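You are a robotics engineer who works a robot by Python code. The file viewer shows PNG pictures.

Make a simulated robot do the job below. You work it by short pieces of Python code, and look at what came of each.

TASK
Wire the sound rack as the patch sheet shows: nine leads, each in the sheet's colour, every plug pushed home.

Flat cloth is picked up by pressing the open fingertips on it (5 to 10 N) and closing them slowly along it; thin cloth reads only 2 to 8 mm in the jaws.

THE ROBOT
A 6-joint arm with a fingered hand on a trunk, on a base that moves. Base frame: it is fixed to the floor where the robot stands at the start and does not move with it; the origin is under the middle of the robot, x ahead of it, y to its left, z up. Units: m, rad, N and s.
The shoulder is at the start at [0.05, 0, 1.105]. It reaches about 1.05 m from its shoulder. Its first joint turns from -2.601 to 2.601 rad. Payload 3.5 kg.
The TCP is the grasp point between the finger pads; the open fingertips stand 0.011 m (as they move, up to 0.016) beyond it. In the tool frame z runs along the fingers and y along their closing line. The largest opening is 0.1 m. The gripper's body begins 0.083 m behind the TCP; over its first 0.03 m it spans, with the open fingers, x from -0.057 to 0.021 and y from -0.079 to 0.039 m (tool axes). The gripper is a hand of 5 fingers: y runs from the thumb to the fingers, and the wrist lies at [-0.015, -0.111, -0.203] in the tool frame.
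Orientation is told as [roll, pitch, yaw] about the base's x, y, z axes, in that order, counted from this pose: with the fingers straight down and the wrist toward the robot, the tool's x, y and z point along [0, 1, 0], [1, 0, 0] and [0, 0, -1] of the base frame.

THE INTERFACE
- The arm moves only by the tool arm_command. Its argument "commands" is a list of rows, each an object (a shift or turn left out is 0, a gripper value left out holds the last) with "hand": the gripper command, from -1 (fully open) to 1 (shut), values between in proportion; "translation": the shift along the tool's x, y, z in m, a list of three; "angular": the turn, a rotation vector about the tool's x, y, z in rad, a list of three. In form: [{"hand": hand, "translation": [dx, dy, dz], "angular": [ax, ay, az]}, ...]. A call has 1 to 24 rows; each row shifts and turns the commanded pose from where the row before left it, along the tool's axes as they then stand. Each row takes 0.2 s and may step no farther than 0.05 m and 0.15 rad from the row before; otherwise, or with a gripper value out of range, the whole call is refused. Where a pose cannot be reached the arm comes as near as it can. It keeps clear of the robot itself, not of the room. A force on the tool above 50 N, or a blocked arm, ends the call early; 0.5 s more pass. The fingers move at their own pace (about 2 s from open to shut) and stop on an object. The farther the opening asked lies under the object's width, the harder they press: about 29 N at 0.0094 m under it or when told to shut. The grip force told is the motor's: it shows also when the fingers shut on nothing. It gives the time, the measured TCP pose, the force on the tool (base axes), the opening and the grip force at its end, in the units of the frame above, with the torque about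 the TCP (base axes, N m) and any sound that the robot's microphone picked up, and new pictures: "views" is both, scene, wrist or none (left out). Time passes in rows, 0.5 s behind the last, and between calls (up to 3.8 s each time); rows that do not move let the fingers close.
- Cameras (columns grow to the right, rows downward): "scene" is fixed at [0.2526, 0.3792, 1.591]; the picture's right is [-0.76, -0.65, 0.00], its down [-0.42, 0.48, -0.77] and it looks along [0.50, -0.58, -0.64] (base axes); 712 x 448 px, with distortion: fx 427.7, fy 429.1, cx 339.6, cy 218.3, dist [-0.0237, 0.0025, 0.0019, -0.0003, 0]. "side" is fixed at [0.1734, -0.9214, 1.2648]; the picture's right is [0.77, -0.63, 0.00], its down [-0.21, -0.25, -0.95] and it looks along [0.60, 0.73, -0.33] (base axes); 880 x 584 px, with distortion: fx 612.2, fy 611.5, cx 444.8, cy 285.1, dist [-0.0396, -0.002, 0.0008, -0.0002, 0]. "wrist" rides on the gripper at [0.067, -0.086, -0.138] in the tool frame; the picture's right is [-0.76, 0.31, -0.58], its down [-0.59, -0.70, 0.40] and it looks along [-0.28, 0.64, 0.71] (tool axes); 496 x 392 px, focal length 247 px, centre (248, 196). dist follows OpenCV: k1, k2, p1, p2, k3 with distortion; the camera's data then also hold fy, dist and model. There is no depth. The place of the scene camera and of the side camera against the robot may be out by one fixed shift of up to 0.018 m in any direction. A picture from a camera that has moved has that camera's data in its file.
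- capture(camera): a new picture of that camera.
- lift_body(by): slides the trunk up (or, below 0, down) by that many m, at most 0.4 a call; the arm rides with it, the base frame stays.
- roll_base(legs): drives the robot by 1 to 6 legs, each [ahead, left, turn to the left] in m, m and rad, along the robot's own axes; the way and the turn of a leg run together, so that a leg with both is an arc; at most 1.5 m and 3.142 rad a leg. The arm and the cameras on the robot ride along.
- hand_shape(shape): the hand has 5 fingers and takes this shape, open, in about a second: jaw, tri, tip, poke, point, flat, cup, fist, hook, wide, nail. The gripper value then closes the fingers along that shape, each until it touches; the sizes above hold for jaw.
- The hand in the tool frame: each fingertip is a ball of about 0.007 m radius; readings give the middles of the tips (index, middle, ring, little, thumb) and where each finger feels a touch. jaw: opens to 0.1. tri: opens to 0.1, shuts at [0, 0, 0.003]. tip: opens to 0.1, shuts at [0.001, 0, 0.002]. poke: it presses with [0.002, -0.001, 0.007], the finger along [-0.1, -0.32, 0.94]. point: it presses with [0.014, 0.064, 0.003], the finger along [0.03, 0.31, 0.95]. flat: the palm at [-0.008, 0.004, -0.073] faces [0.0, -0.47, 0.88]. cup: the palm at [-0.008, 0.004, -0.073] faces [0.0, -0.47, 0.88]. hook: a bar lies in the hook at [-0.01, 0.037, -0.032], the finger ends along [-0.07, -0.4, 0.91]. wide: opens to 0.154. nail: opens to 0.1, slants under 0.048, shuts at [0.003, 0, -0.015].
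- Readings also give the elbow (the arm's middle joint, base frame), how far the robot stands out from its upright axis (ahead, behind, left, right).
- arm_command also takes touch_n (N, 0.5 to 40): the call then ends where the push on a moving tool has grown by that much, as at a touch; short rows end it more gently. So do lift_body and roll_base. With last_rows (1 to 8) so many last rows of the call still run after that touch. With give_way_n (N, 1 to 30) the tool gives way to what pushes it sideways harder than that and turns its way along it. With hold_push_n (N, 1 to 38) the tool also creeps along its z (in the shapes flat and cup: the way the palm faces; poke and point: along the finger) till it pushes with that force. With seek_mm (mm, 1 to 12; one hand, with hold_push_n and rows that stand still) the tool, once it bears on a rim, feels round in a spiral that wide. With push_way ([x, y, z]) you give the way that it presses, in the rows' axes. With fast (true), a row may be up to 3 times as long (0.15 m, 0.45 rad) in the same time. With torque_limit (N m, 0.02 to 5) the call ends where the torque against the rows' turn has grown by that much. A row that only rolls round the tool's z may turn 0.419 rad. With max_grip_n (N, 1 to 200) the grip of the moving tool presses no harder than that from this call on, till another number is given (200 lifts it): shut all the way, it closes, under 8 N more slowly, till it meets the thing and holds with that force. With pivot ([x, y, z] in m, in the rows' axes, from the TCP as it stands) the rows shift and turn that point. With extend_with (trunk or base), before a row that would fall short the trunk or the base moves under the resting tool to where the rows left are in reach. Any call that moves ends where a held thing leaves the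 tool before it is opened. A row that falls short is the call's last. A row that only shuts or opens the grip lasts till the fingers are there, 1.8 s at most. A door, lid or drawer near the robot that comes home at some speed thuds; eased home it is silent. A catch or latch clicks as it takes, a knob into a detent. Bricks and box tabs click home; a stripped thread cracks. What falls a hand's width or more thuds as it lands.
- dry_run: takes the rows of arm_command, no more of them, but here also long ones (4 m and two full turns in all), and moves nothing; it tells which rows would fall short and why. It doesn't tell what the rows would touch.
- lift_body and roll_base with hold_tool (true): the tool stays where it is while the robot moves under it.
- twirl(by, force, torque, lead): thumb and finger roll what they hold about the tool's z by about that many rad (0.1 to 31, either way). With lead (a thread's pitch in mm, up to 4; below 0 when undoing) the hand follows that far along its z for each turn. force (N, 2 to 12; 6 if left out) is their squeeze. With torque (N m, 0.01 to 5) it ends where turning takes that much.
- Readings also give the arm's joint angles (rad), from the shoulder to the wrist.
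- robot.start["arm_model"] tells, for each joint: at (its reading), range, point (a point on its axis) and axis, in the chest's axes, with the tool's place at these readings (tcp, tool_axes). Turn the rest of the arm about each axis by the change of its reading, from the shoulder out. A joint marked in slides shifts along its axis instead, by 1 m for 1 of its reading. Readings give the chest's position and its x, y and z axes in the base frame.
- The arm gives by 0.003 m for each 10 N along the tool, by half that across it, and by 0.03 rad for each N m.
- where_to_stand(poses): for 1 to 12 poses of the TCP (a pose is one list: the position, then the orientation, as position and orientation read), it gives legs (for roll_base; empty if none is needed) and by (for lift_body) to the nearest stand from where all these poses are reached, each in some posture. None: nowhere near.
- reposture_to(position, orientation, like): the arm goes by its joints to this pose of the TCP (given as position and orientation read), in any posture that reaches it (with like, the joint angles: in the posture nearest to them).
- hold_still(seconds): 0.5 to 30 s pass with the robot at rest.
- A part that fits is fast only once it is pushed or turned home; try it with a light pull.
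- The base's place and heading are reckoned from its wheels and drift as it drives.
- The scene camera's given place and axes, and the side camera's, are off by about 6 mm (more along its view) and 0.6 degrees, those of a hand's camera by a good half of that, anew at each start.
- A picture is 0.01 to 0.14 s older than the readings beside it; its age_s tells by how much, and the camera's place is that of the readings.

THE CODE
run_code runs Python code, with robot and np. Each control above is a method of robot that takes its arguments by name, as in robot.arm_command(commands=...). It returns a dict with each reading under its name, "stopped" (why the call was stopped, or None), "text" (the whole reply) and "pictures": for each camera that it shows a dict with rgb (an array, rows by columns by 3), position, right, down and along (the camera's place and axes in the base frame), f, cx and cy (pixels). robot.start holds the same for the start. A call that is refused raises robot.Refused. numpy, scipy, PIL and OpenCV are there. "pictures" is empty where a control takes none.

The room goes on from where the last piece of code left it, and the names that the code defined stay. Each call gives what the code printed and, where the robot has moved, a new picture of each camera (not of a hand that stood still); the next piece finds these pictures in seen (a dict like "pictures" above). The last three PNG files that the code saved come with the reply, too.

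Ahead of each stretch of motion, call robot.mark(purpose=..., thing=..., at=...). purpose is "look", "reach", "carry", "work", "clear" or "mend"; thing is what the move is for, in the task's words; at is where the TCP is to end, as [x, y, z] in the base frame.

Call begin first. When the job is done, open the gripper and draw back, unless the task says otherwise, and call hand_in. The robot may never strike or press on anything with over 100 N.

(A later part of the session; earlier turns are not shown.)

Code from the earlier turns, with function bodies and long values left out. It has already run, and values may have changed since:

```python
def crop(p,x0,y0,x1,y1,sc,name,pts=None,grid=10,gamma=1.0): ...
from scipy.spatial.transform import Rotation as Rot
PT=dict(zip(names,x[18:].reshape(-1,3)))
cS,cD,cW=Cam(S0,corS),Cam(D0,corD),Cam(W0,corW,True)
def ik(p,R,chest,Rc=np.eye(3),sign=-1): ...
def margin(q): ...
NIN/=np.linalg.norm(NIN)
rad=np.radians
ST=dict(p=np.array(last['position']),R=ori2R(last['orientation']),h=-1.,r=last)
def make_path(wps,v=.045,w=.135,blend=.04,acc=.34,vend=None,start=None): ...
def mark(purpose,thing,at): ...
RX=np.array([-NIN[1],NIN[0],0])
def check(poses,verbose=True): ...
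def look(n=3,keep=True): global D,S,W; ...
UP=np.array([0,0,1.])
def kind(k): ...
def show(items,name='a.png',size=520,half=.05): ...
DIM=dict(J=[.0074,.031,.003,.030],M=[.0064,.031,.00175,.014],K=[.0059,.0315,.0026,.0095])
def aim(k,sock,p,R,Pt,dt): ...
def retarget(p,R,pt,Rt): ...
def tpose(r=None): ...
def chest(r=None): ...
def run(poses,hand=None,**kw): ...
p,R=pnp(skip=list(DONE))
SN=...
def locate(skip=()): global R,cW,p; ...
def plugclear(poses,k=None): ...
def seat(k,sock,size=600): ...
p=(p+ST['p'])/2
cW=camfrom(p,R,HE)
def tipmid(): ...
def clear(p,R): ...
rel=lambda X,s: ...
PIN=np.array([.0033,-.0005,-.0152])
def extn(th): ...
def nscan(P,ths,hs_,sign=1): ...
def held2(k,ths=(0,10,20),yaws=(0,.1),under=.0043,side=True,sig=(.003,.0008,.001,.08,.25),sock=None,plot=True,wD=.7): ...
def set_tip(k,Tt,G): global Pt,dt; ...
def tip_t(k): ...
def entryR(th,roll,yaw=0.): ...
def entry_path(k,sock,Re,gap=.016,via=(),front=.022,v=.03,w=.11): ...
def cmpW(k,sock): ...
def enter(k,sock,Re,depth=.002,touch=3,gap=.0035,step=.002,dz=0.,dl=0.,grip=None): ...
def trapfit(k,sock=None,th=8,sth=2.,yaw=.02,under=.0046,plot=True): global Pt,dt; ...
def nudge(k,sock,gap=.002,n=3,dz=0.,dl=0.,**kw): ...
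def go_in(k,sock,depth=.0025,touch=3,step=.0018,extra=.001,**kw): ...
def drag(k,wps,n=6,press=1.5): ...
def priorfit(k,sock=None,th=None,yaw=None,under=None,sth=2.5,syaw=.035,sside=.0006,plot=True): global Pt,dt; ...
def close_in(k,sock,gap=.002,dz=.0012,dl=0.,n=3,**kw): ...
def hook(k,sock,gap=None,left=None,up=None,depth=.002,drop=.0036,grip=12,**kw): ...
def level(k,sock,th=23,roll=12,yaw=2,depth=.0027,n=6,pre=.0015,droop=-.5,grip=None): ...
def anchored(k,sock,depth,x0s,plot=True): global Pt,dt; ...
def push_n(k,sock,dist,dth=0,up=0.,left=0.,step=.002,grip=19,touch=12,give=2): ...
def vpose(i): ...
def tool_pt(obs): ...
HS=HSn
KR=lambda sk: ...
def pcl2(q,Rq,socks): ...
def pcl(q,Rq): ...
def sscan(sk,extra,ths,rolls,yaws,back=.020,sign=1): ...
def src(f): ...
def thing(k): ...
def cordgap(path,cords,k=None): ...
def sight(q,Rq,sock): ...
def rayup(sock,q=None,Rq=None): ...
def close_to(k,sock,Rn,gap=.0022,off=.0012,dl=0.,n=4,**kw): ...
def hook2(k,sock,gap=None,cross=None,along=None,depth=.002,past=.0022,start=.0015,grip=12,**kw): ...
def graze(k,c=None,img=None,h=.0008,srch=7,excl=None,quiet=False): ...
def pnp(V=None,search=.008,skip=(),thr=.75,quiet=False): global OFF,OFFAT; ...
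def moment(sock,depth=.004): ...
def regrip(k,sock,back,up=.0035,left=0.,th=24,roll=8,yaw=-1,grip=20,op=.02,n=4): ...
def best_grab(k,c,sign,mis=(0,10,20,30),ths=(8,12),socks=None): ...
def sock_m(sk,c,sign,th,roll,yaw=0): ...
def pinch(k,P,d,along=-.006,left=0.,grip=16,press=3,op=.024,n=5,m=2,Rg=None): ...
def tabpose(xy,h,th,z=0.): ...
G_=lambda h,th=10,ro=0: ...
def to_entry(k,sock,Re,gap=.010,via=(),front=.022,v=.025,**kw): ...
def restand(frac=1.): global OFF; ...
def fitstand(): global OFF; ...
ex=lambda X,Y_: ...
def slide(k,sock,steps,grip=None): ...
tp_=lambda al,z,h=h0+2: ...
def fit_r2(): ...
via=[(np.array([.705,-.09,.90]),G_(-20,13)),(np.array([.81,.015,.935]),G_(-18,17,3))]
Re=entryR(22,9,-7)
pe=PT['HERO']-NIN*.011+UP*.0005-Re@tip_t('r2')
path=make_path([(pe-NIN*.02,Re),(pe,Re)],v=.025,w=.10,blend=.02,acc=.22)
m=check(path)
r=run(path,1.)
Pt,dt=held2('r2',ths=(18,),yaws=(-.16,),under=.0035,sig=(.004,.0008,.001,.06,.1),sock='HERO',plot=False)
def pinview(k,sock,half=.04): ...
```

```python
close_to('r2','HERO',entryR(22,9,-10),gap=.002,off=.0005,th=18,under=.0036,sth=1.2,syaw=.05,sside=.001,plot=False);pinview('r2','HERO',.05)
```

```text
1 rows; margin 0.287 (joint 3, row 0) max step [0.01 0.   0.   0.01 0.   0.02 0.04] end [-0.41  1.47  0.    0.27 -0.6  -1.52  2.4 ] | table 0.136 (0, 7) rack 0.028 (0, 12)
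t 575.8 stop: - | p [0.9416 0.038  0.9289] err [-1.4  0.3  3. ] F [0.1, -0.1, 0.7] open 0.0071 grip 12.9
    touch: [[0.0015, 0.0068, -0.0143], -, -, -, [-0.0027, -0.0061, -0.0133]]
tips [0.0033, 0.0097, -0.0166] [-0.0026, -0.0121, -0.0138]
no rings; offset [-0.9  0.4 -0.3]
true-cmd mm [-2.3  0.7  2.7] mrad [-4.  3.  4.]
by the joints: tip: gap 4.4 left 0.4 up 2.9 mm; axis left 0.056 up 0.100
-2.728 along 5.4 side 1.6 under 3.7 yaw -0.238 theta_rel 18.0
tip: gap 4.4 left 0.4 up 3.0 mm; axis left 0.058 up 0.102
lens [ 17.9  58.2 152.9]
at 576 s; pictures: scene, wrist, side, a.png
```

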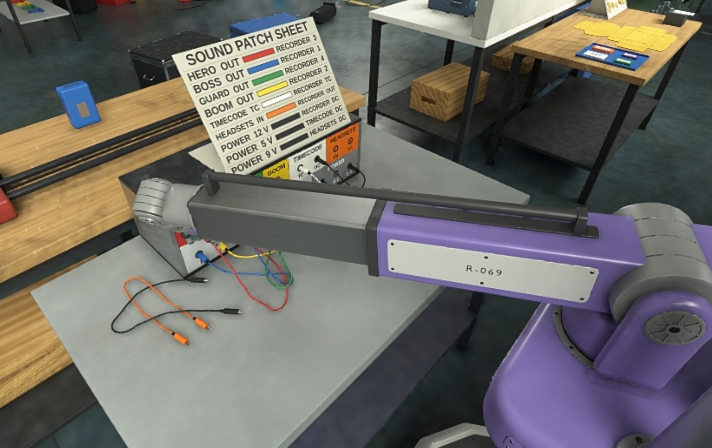

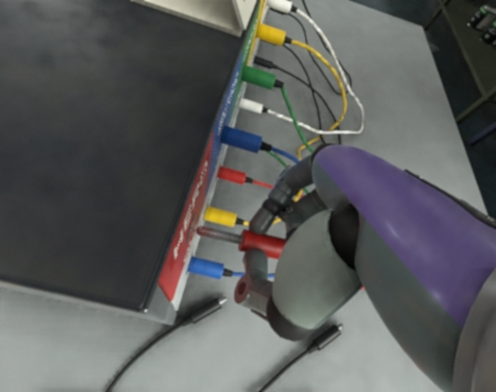

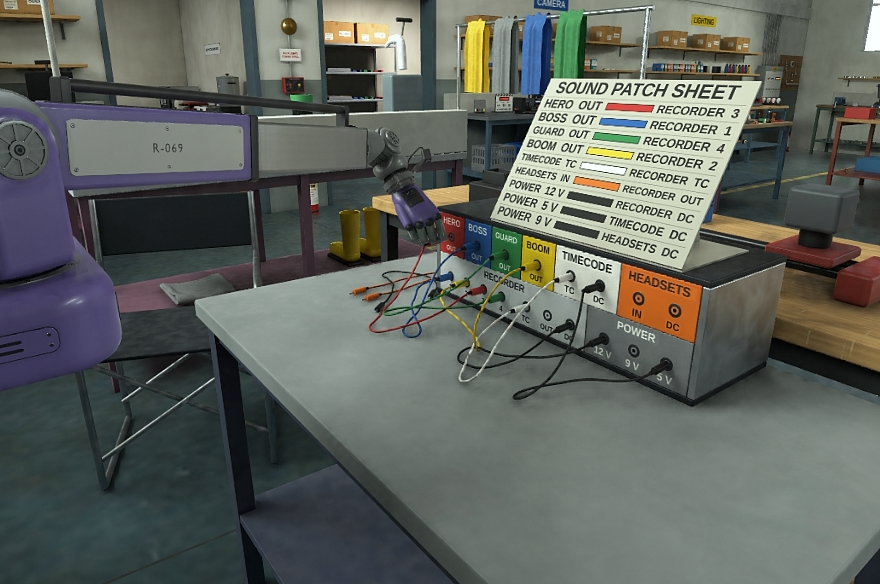

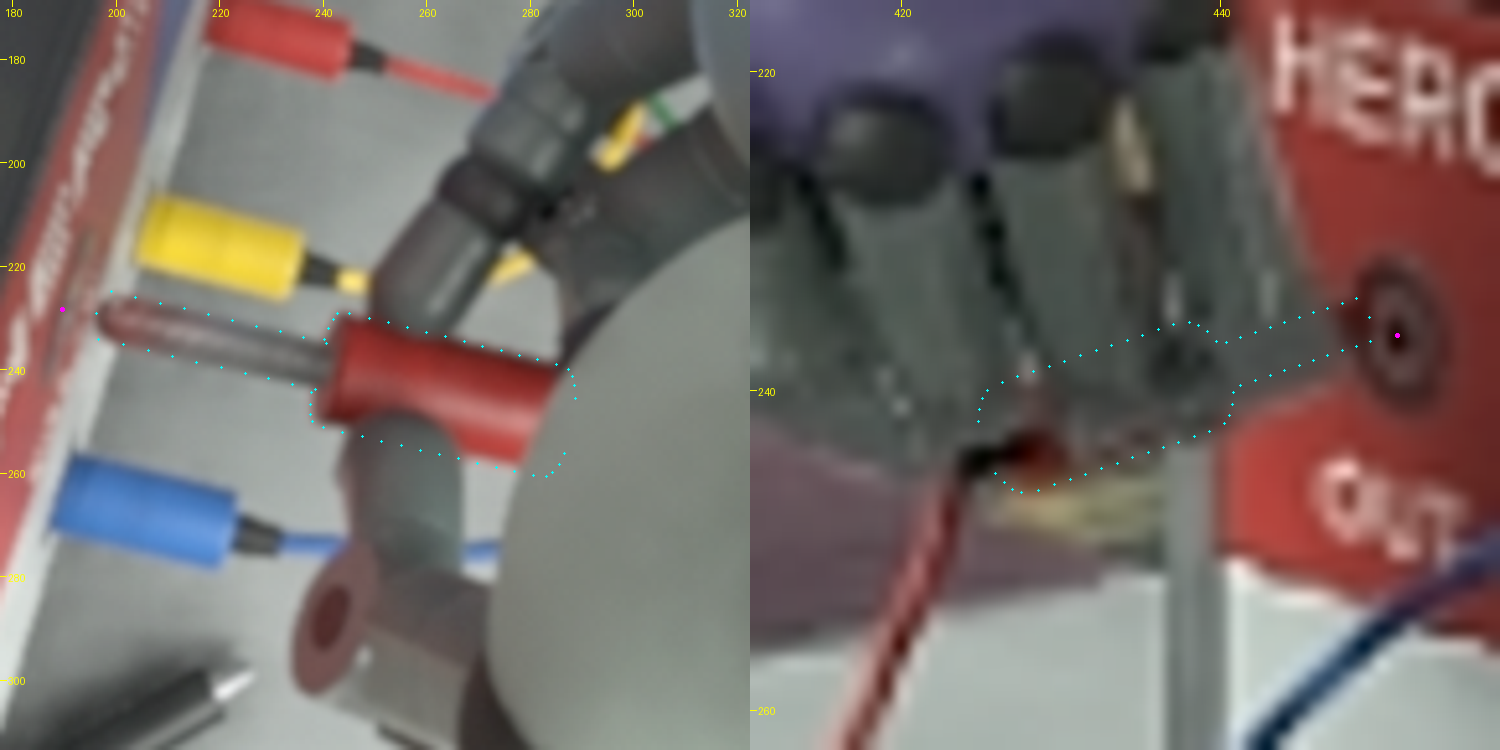

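```python
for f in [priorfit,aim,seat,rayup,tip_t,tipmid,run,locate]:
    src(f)
print(p,Pt,dt,ST['p'])
aim('r2','HERO',p,R,Pt,dt)
pinview('r2','HERO')
```

```text
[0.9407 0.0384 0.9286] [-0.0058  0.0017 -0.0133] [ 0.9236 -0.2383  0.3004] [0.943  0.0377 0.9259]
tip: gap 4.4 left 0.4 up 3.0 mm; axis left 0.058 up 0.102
at 576 s; pictures: a.png
```

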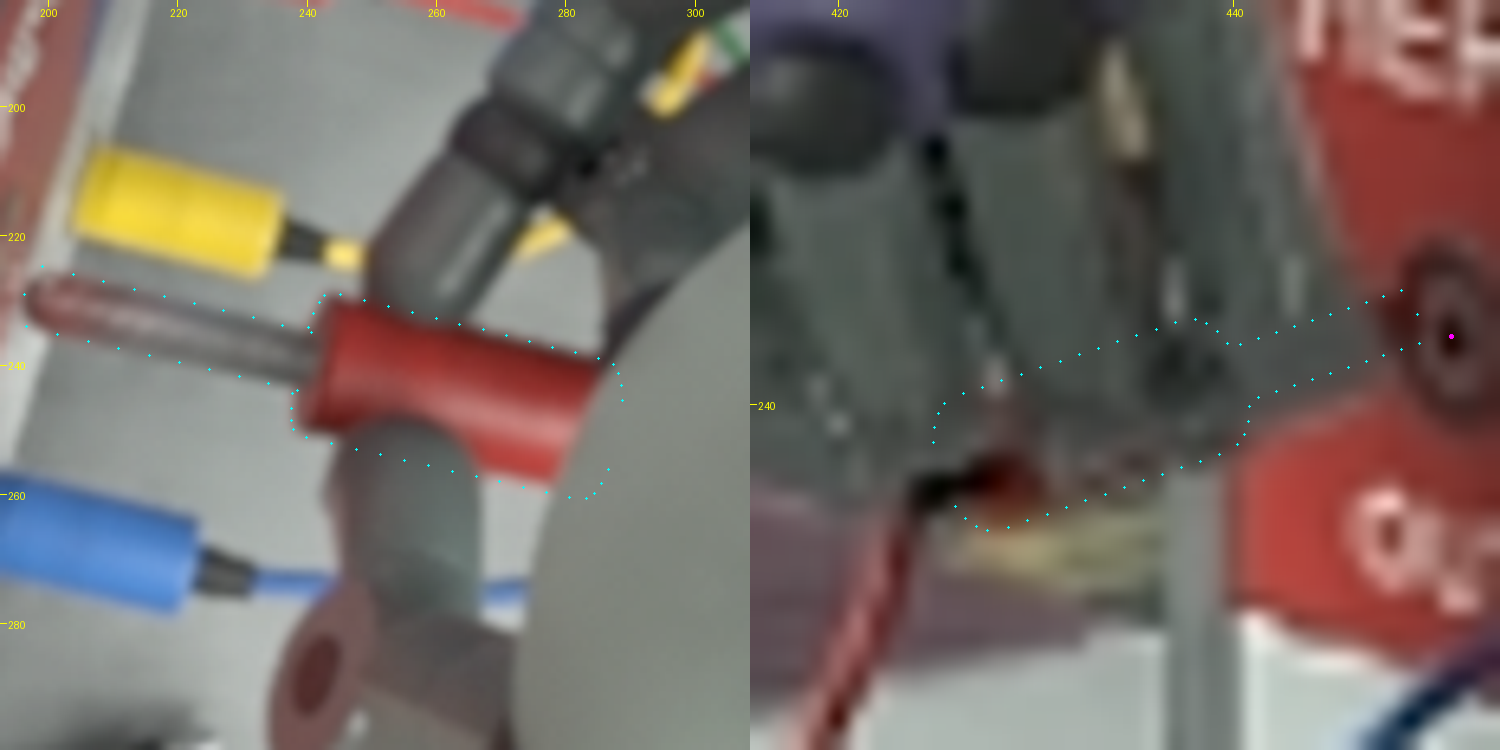

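```python
q=cW.proj(PT['HERO']);print(q)
ring=[cW.proj(PT['HERO']+(RX*np.cos(a)+UP*np.sin(a))*.0032) for a in np.linspace(0,2*np.pi,8,endpoint=False)]
T=p+R@tip_t('r2')
crop(W,q[0]-35,q[1]-35,q[0]+45,q[1]+35,12,'a.png',pts=[q,cW.proj(T)],gamma=.8)
crop(W,0,0,496,392,2,'b.png',grid=50)
print(rayup('HERO'))
```

```text
[189.608  228.3932]
[0.0158 0.3555 0.9345]
at 576 s; pictures: a.png, b.png
```

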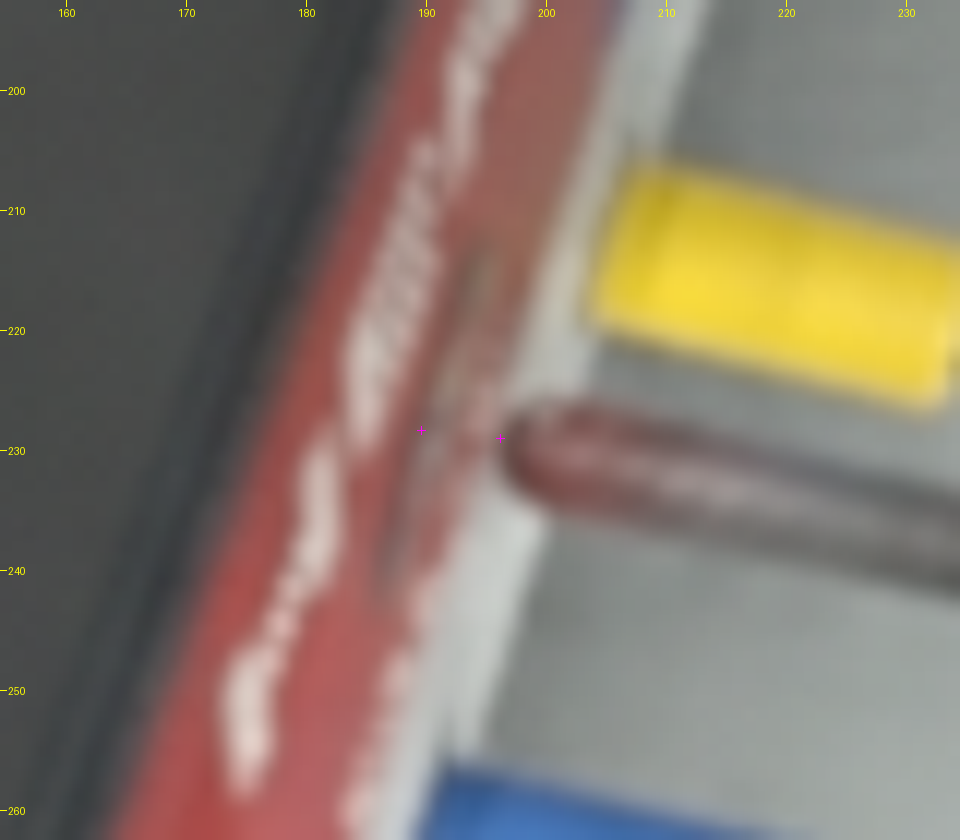

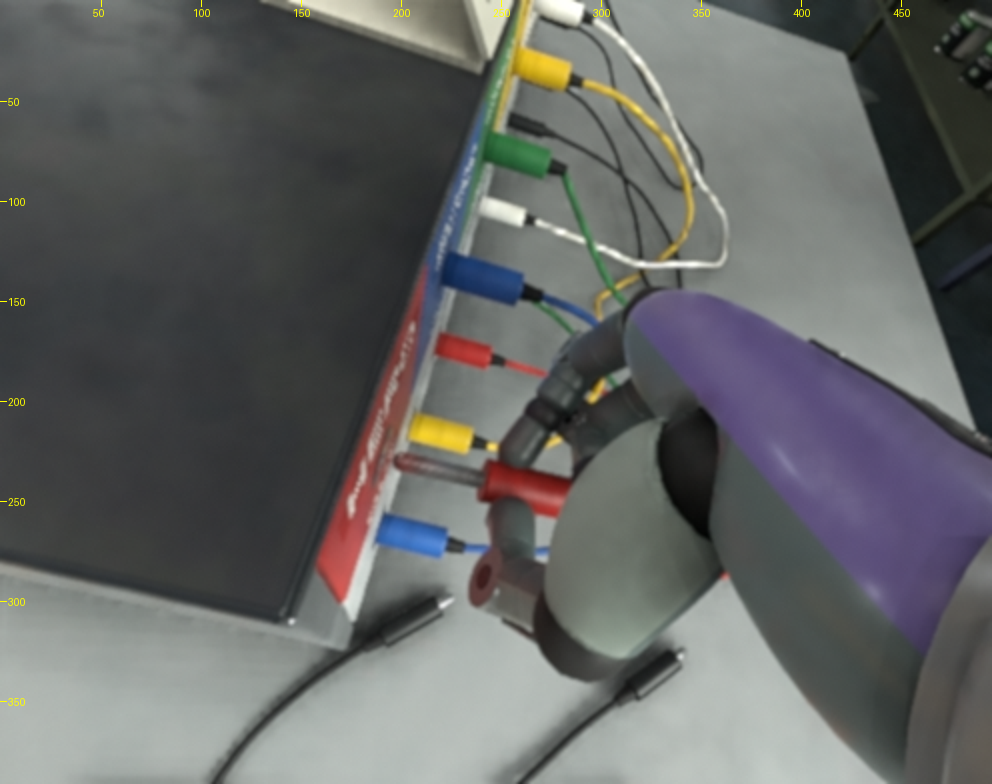

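```python
hook2('r2','HERO',start=.0015,past=.0006,depth=.003,grip=14,sside=.001,syaw=.05)
moment('HERO')
```

```text
gap 4.4 cross -0.7 along 3.0
t 577.2 stop: - | p [0.9496 0.0355 0.9235] err [-0.7 -1.2  1.2] F [-0.9, 0.4, 0.1] open 0.007 grip 14.0
    touch: [[0.0022, 0.0069, -0.0133], -, -, -, [-0.0019, -0.007, -0.0137]]
tips [0.0033, 0.0097, -0.0166] [-0.0026, -0.0121, -0.0138] [-0.04, -0.01, 0.02]
no rings; offset [-0.9  0.4 -0.3]
true-cmd mm [-1.6 -0.8  0.9] mrad [-4.  3.  4.]
by the joints: tip: gap -3.8 left -1.7 up -2.4 mm; axis left 0.058 up 0.102
-2.605 along 5.6 side 1.6 under 3.6 yaw -0.236 theta_rel 17.4
tip: gap -3.6 left -1.8 up -1.9 mm; axis left 0.054 up 0.112
F [-0.9  0.4  0.1] moment at the socket: pitch 0.007 yaw 0.005
at 577 s; pictures: scene, wrist, side, a.png
```

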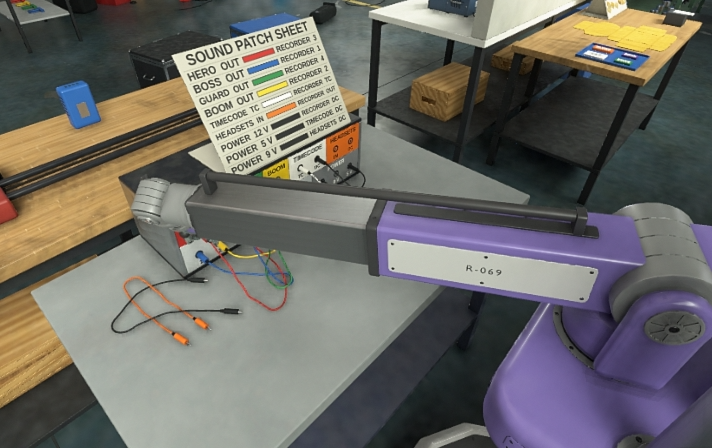

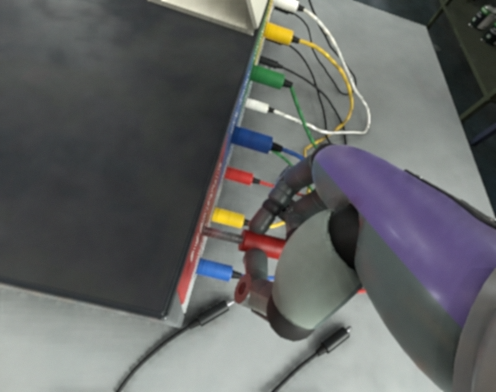

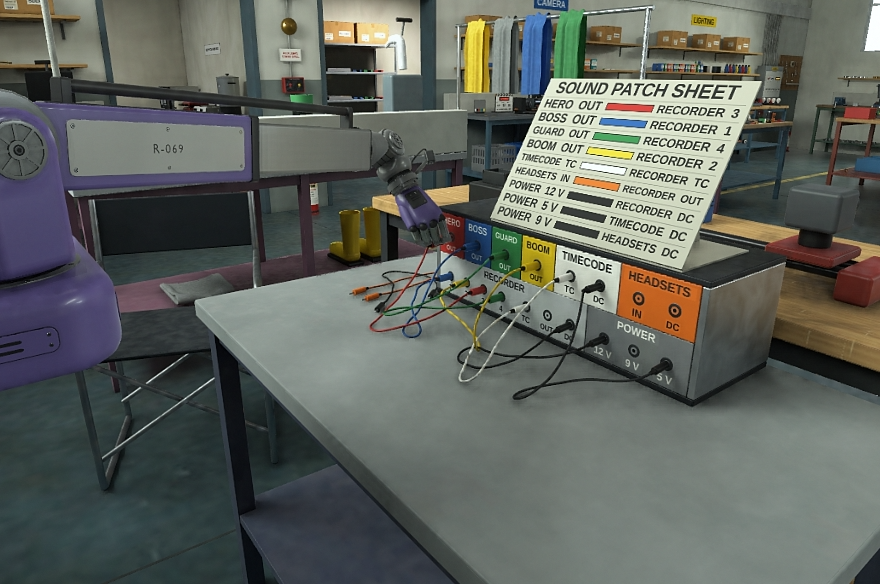

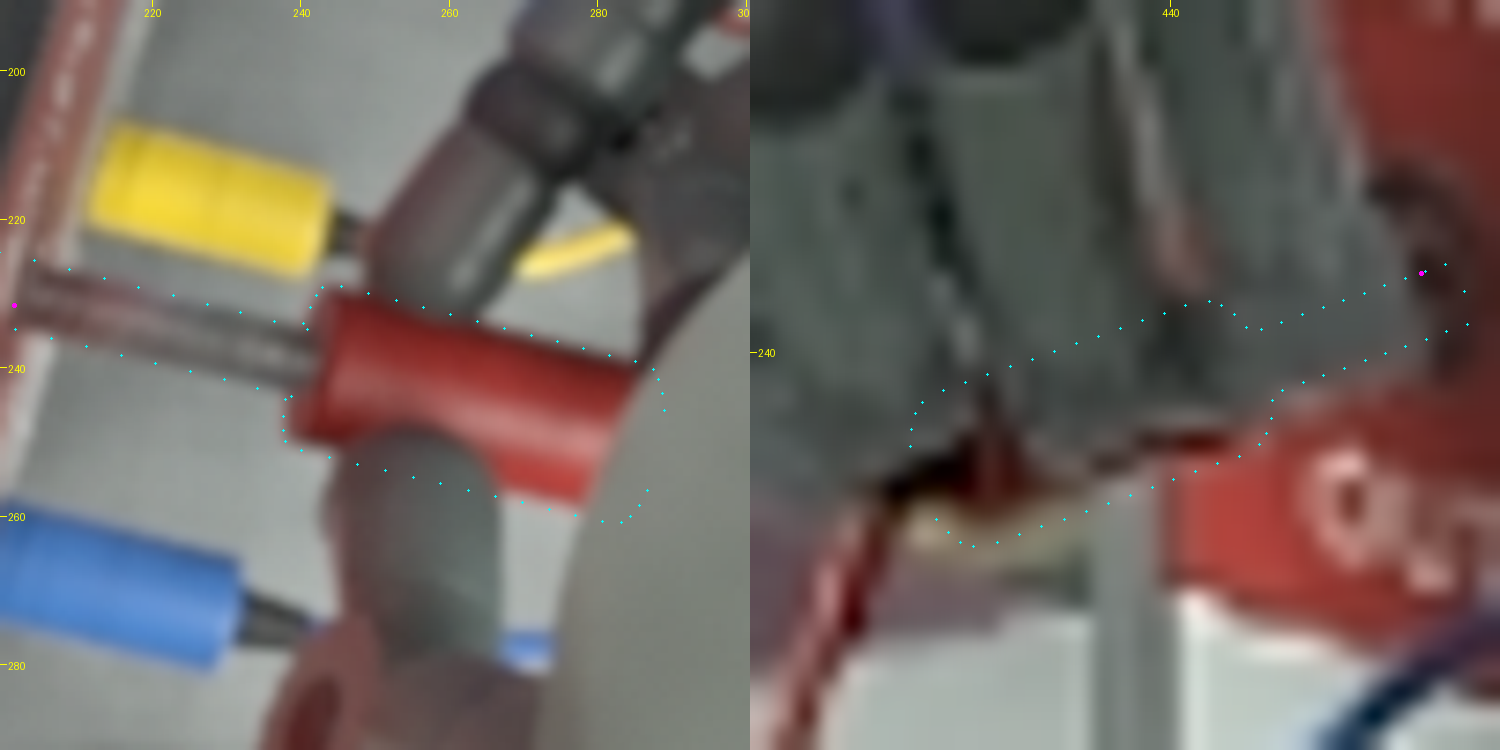

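```python
Pt0,dt0=Pt.copy(),dt.copy()
anchored('r2','HERO',.0036,[(0.05,.11),(0,.2)])
print(Pt,dt,rel(p+R@np.array([.067,-.086,-.138]),'HERO'))
```

```text
-2.611 [-0.0003 -0.0006  0.0004  0.102   0.203 ]
-2.61 [-0.0002 -0.0006  0.0003  0.1008  0.1985]
droop 11.4; pinch along 6.1 above axis 4.7 mm; theta_rel 12.0 [-0.0059  0.0027 -0.0118] [ 0.9338 -0.2906  0.2086]
tip: gap -3.3 left -0.6 up 0.4 mm; axis left 0.099 up 0.198
[-0.0059  0.0027 -0.0118] [ 0.9338 -0.2906  0.2086] [  9.7  56.1 147.5]
at 577 s; pictures: a.png
```

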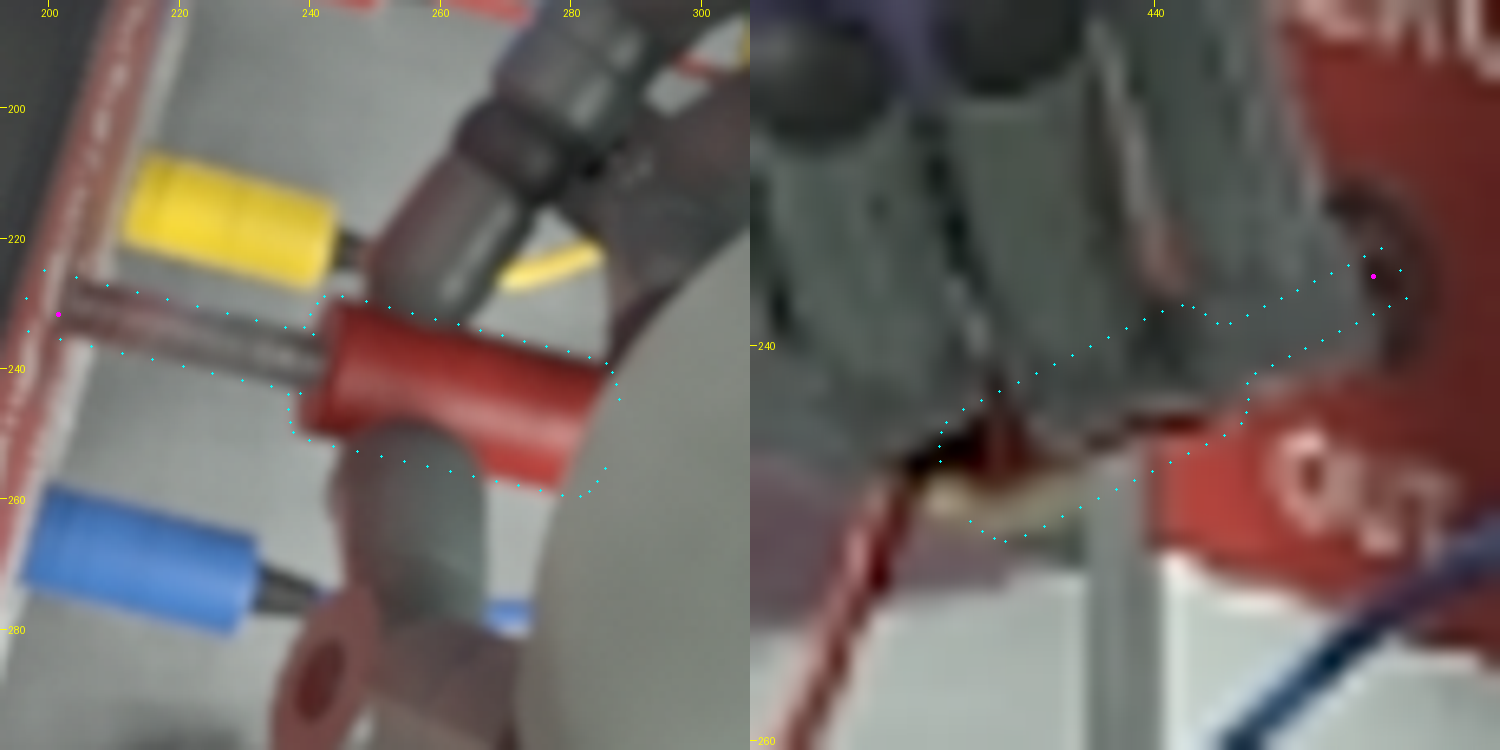

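```python
G=np.array([.0002,0,-.0135]);print(rel(p+R@G,'HERO'), rel(tpose(ST['r'])[0]+tpose(ST['r'])[1]@G,'HERO'))
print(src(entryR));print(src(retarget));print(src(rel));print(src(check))
Rn=entryR(22,9,-12)
d=np.array([.92,-.26,.29]);d/=np.linalg.norm(d);print((R@d)@RX,(R@d)[2],(Rn@d)@RX,(Rn@d)[2])
```

```text
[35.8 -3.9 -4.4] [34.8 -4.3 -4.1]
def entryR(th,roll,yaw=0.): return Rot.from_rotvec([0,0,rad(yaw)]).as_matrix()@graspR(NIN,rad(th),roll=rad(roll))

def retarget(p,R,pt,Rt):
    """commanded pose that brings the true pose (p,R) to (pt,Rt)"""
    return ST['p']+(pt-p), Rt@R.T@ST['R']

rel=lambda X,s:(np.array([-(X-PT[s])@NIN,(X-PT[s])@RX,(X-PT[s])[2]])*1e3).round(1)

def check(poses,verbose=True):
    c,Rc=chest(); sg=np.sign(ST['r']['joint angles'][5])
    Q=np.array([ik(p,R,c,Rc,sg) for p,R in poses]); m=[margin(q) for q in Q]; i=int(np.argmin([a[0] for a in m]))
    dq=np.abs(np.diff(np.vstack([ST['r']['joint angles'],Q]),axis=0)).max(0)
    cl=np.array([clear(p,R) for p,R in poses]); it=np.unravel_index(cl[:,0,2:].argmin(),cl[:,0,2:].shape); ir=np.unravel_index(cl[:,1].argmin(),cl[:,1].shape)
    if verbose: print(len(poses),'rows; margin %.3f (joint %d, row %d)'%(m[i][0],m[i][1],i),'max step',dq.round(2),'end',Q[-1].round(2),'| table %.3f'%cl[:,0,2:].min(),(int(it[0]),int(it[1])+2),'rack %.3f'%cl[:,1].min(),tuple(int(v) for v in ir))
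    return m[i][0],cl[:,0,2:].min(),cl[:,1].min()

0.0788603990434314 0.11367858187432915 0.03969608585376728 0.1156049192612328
at 577 s; pictures: none, as the robot has not moved
```

```python
Gw=p+R@G;dw=PT['HERO']+NIN*.0036-Gw;Lg=np.linalg.norm(dw);dw/=Lg;print(Lg)
dt=R.T@dw;Pt=G+dt*(Lg-.0455);print(Pt,dt);aim('r2','HERO',p,R,Pt,dt)
# keep level()'s pivot at the real pinch
_tm=tipmid
tipmid=lambda: G.copy()
try:
    level('r2','HERO',th=22,roll=9,yaw=-14.5,depth=.006,pre=.0005,droop=0,grip=14,n=6)
finally:
    tipmid=_tm
moment('HERO');print(rel(p+R@G,'HERO'))
```

```text
0.03979248728177812
[-0.005   0.0016 -0.0152] [ 0.9141 -0.2794  0.294 ]
tip: gap -3.6 left -0.0 up 0.0 mm; axis left 0.099 up 0.111
6 rows; margin 0.193 (joint 3, row 5) max step [0.   0.   0.   0.   0.   0.01 0.01] end [-0.41  1.47  0.    0.29 -0.59 -1.56  2.46] | table 0.132 (0, 7) rack 0.016 (5, 12)
gap to seated plugs 0.025, pin to rack 9.000
t 578.8 stop: - | p [0.9535 0.041  0.9275] err [0.9 0.8 0.8] F [0.7, -0.4, -1.2] open 0.0066 grip 14.0
    touch: [[0.0022, 0.0069, -0.0141], -, -, -, [-0.0021, -0.0062, -0.0129]]
tips [0.0042, 0.0103, -0.0166] [-0.0026, -0.0121, -0.0138] [0.04, 0.02, -0.01]
no rings; offset [-0.9  0.4 -0.3]
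true-cmd mm [0.  1.2 0.5] mrad [ 2. -3. -0.]
lens [  2.3  58.1 152.2]
-2.495 [ 0.0024 -0.0001  0.0006  0.0672 -0.2706]
-2.586 [ 0.      0.0011 -0.0003 -0.0073  0.1031]
-2.586 [ 0.      0.0011 -0.0003 -0.0076  0.102 ]
droop 5.9; pinch along 7.2 above axis 3.7 mm; theta_rel 17.9 [-0.0074  0.003  -0.0122] [ 0.9155 -0.2588  0.3081]
tip: gap -6.0 left 1.1 up -0.3 mm; axis left -0.007 up 0.103
F [ 0.7 -0.4 -1.2] moment at the socket: pitch -0.025 yaw -0.001
[32.3  2.  -0.5]
at 579 s; pictures: scene, wrist, side, a.png
```

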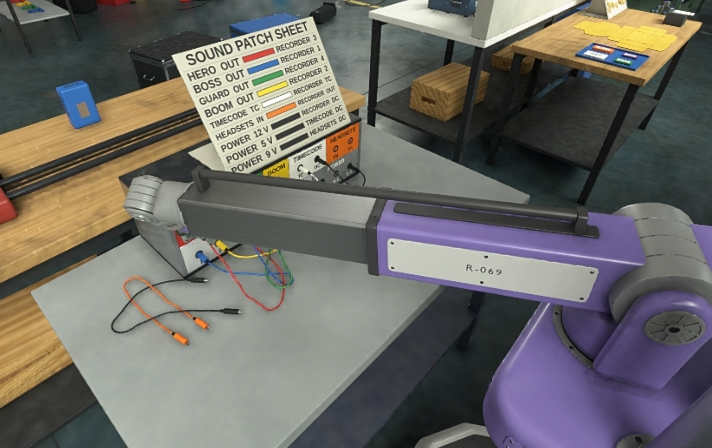

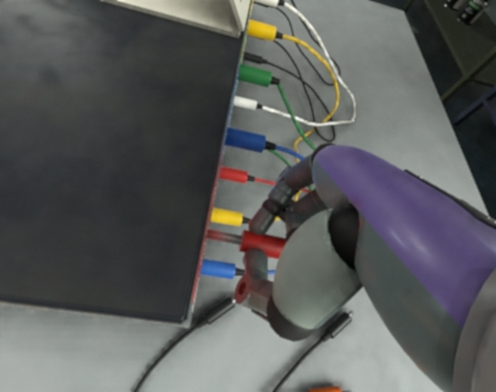

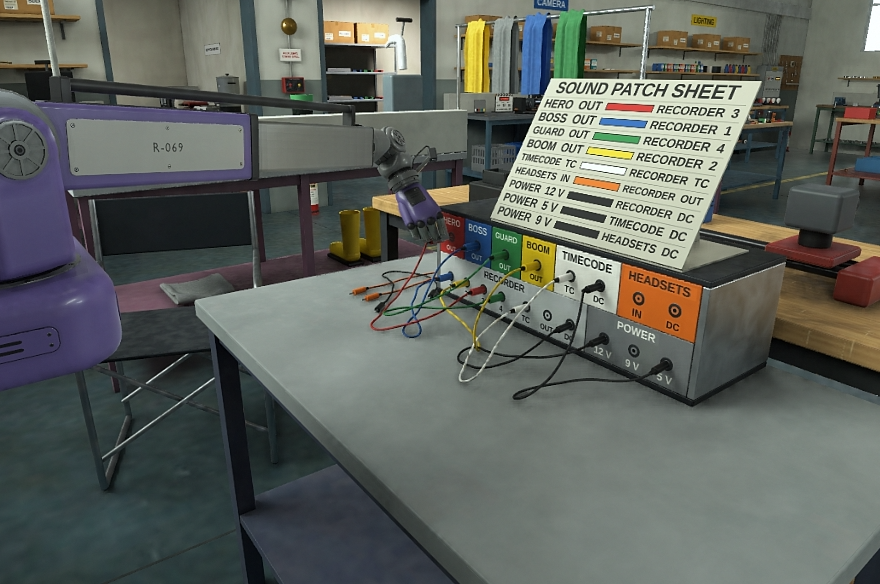

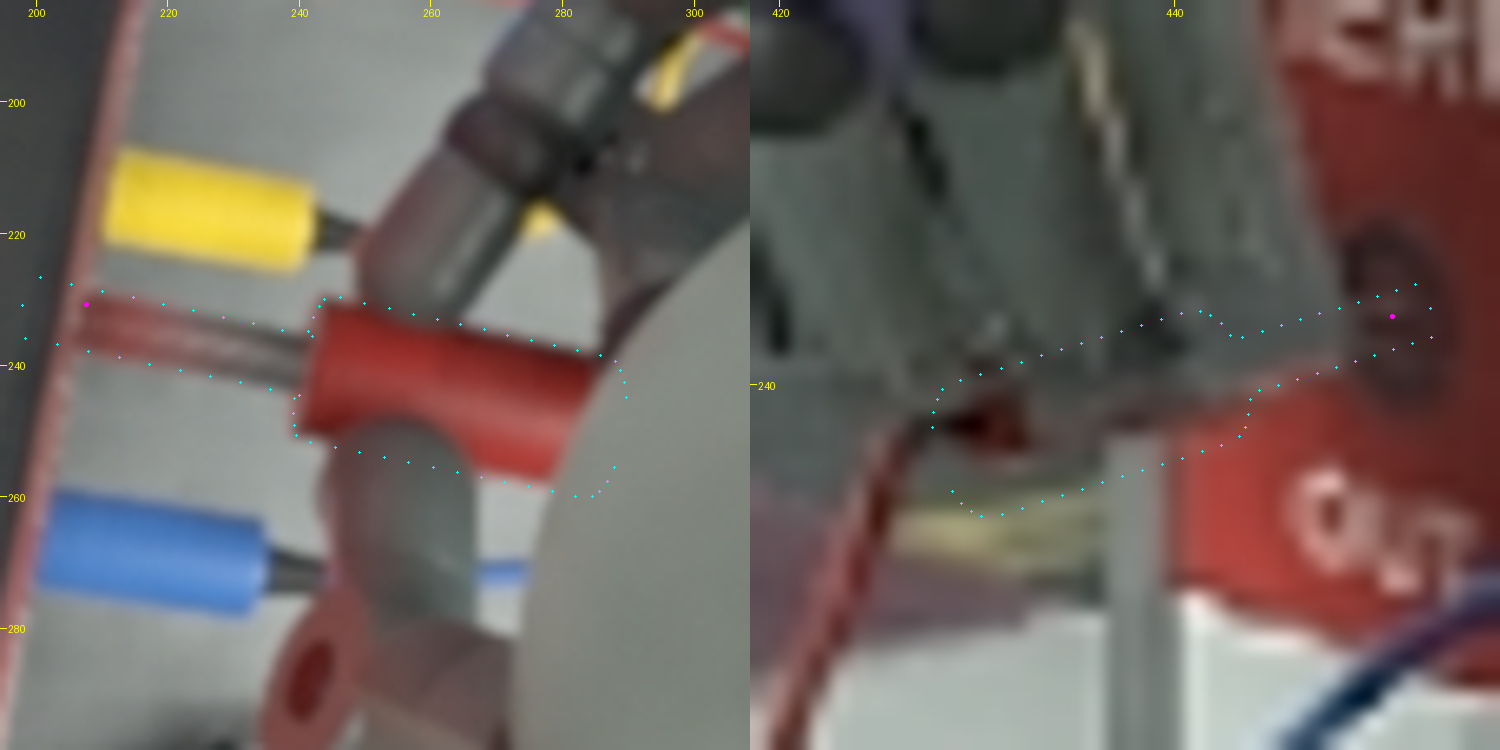

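```python
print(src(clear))
for dth in (0,5,8,11,14):
    Rn=Rot.from_rotvec(-RX*rad(dth)).as_matrix()@R
    pn=p+R@G+NIN*.0225-Rn@G
    cl=np.array(clear(pn,Rn));o=np.argsort(cl[1])[:4]
    c_,Rc_=chest();q=ik(pn,Rn,c_,Rc_,-1)
    print(dth,[(int(i),round(cl[1][i]*1e3,1)) for i in o],margin(q))
```

```text
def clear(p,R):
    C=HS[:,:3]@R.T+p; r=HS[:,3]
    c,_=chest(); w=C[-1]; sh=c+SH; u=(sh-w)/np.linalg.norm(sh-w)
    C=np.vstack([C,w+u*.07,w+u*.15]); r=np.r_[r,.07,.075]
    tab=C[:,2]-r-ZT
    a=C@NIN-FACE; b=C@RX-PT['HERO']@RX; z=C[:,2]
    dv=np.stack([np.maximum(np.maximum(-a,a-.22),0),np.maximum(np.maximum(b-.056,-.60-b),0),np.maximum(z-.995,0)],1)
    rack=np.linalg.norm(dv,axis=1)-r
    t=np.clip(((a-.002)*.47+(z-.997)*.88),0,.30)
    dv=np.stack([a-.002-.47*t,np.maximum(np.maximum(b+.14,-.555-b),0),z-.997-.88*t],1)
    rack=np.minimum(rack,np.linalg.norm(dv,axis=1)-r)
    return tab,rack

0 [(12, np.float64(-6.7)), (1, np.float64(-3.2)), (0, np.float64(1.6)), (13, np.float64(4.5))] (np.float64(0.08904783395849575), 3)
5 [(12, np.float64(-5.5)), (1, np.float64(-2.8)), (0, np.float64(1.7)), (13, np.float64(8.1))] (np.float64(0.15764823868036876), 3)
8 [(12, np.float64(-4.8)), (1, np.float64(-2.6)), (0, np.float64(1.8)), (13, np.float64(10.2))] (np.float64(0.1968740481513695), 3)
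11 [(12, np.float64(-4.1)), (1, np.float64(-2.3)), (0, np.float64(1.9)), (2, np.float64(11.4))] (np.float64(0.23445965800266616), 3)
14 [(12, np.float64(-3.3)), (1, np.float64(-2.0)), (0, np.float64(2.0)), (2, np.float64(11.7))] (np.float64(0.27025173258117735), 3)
at 579 s; pictures: none, as the robot has not moved
```

```python
print(HS[:16].round(4));print(ST['r']['fingertips'],PIN)
```

```text
[[ 0.004   0.0097 -0.0153  0.008 ]
 [ 0.0035 -0.011  -0.015   0.008 ]
 [ 0.003   0.025  -0.024   0.0075]
 [ 0.002   0.042  -0.0347  0.009 ]
 [ 0.006   0.034  -0.056   0.008 ]
 [ 0.0107  0.0255 -0.077   0.011 ]
 [-0.0145  0.032  -0.035   0.009 ]
 [-0.031   0.021  -0.037   0.009 ]
 [-0.047   0.012  -0.045   0.008 ]
 [-0.0103  0.032  -0.077   0.011 ]
 [-0.032   0.028  -0.079   0.011 ]
 [-0.05    0.019  -0.08    0.01  ]
 [ 0.001  -0.033  -0.022   0.011 ]
 [-0.002  -0.043  -0.052   0.012 ]
 [ 0.003  -0.037  -0.072   0.017 ]
 [ 0.007  -0.029  -0.094   0.015 ]]
[[0.0042, 0.0103, -0.0166], [-0.0079, -0.0156, -0.0488], [-0.0231, -0.0183, -0.0546], [-0.0315, -0.0164, -0.0632], [-0.0026, -0.0121, -0.0138]] [ 0.0033 -0.0005 -0.0152]
at 579 s; pictures: none, as the robot has not moved
```

```python
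r=push_n('r2','HERO',.013,dth=2,up=-.0003,left=-.0007,touch=12,grip=18,give=2)
moment('HERO');print(rel(p+R@G,'HERO'))
```

```text
1 rows; margin 0.160 (joint 3, row 0) max step [0.   0.01 0.   0.01 0.02 0.03 0.02] end [-0.41  1.47  0.    0.3  -0.61 -1.53  2.48] | table 0.135 (0, 7) rack 0.003 (0, 12)
t 580.6 stop: - | p [0.9633 0.0393 0.9293] err [-2.6  0.4  2.7] F [-7.0, 0.7, 0.5] open 0.0062 grip 18.3
    touch: [[0.0032, 0.0063, -0.0144], -, -, -, [0.0001, -0.006, -0.011]]
tips [0.0049, 0.0101, -0.0149] [-0.0021, -0.0121, -0.0145] [0.03, -0.04, 0.0]
no rings; offset [-0.9  0.4 -0.3]
true-cmd mm [-3.5  0.8  2.5] mrad [-2.  1.  3.]
fingertip back/left/up from the socket [ 21.8 -10.3   2.6]
fingertip back/left/up from the socket [22.3 13.   3.2]
lens [ -2.1  57.6 154.5] theta 25.6
F [-7.   0.7  0.5] moment at the socket: pitch 0.050 yaw 0.002
[22.8  0.8  1.2]
at 581 s; pictures: scene, wrist, side, a.png
```

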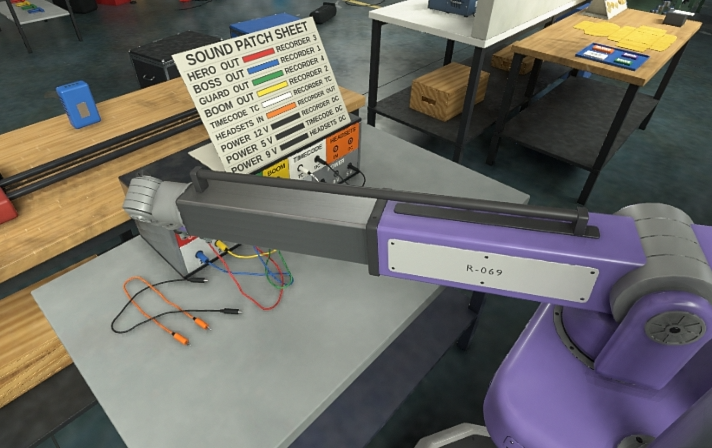

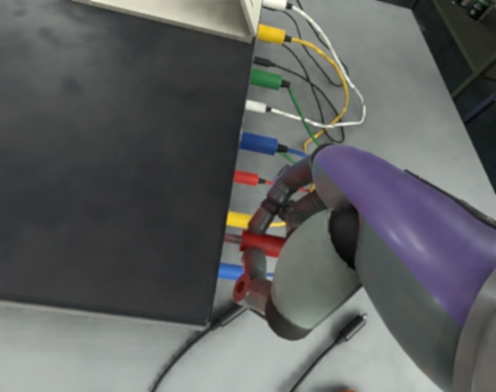

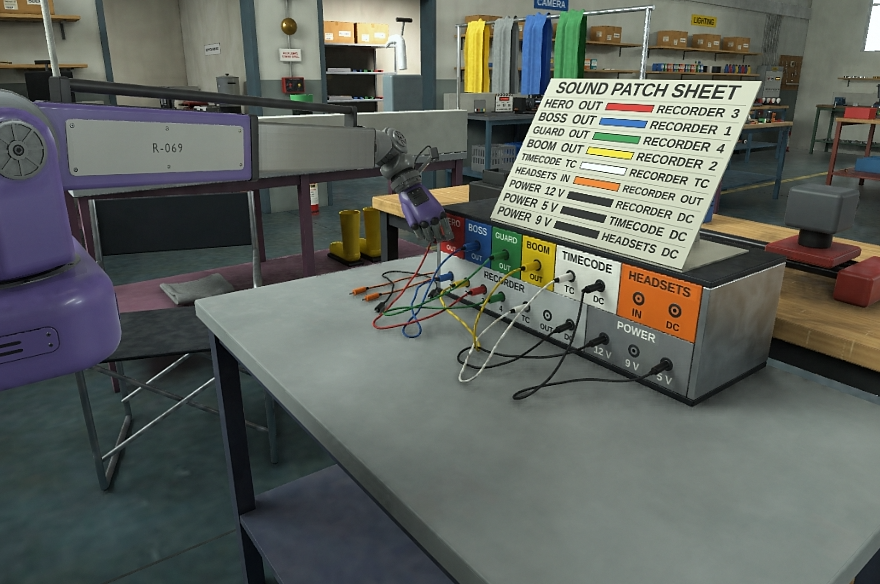

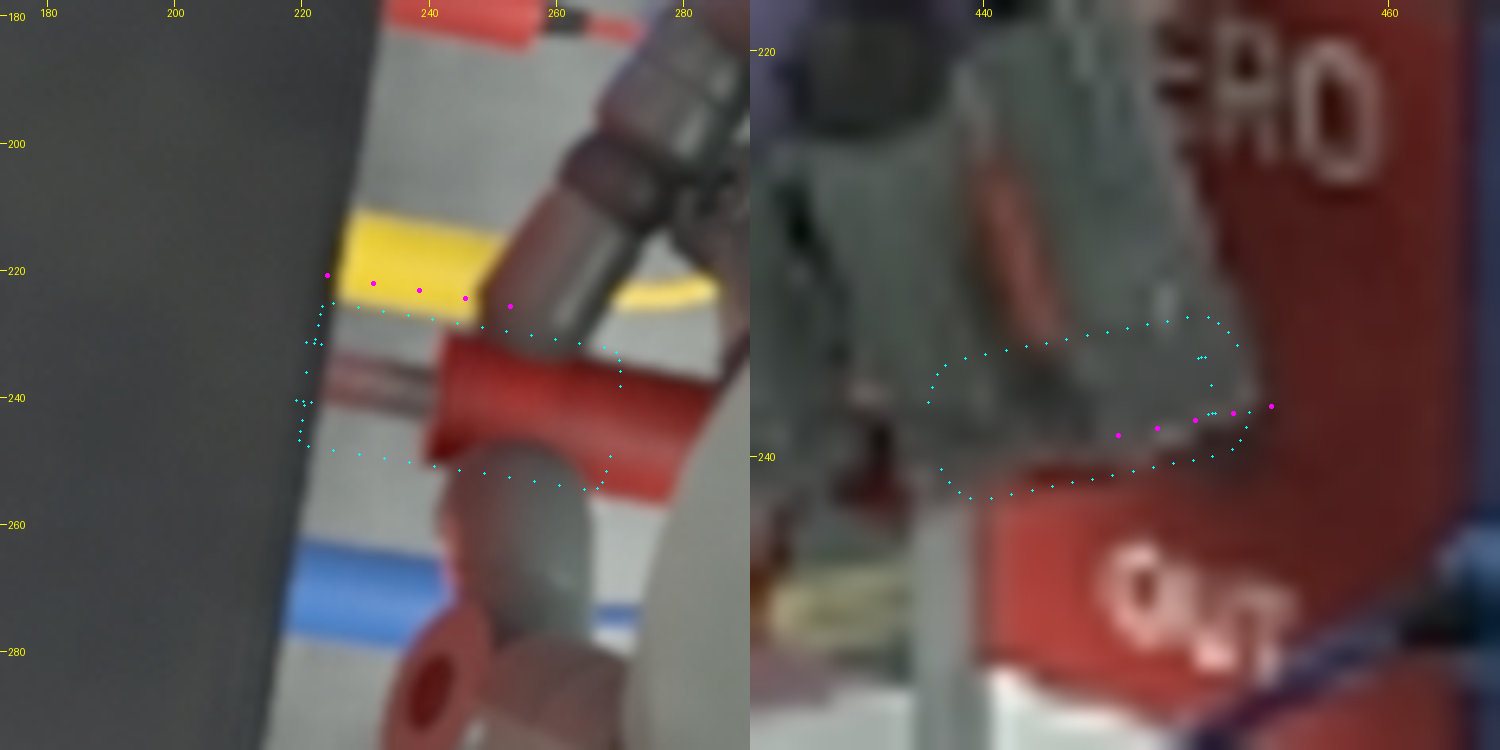

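```python
r=regrip('r2','HERO',back=.036,up=.001,th=23,roll=8,yaw=0,grip=20,op=.027)
```

```text
8 rows; margin 0.156 (joint 3, row 0) max step [0.   0.01 0.   0.02 0.01 0.06 0.11] end [-0.41  1.46  0.    0.26 -0.62 -1.41  2.26] | table 0.133 (3, 7) rack 0.003 (0, 12)
gap to seated plugs 0.024, pin to rack 9.000
t 586.0 stop: - | p [0.9494 0.0408 0.9239] err [-0.6  1.   0.5] F [-0.2, 0.4, 0.4] open 0.0069 grip 20.2
    mean force: [-0.87, -0.61, -0.09]
    touch: [[0.0042, 0.0066, -0.0152], -, -, -, [0.0032, -0.0079, -0.015]]
tips [0.0037, 0.0107, -0.0145] [0.003, -0.0132, -0.0147]
no rings; offset [-0.9  0.4 -0.3]
true-cmd mm [-1.5  1.4  0.2] mrad [-3.  2.  1.]
fingertip back/left/up from the socket [ 33.4 -10.2  -3.3]
fingertip back/left/up from the socket [34.1 13.4 -0.1]
F [-0.87 -0.61 -0.09] moment at the socket: pitch -0.019 yaw 0.035
lens [ 23.   66.3 147.2]
at 586 s; pictures: scene, wrist, side, a.png
```

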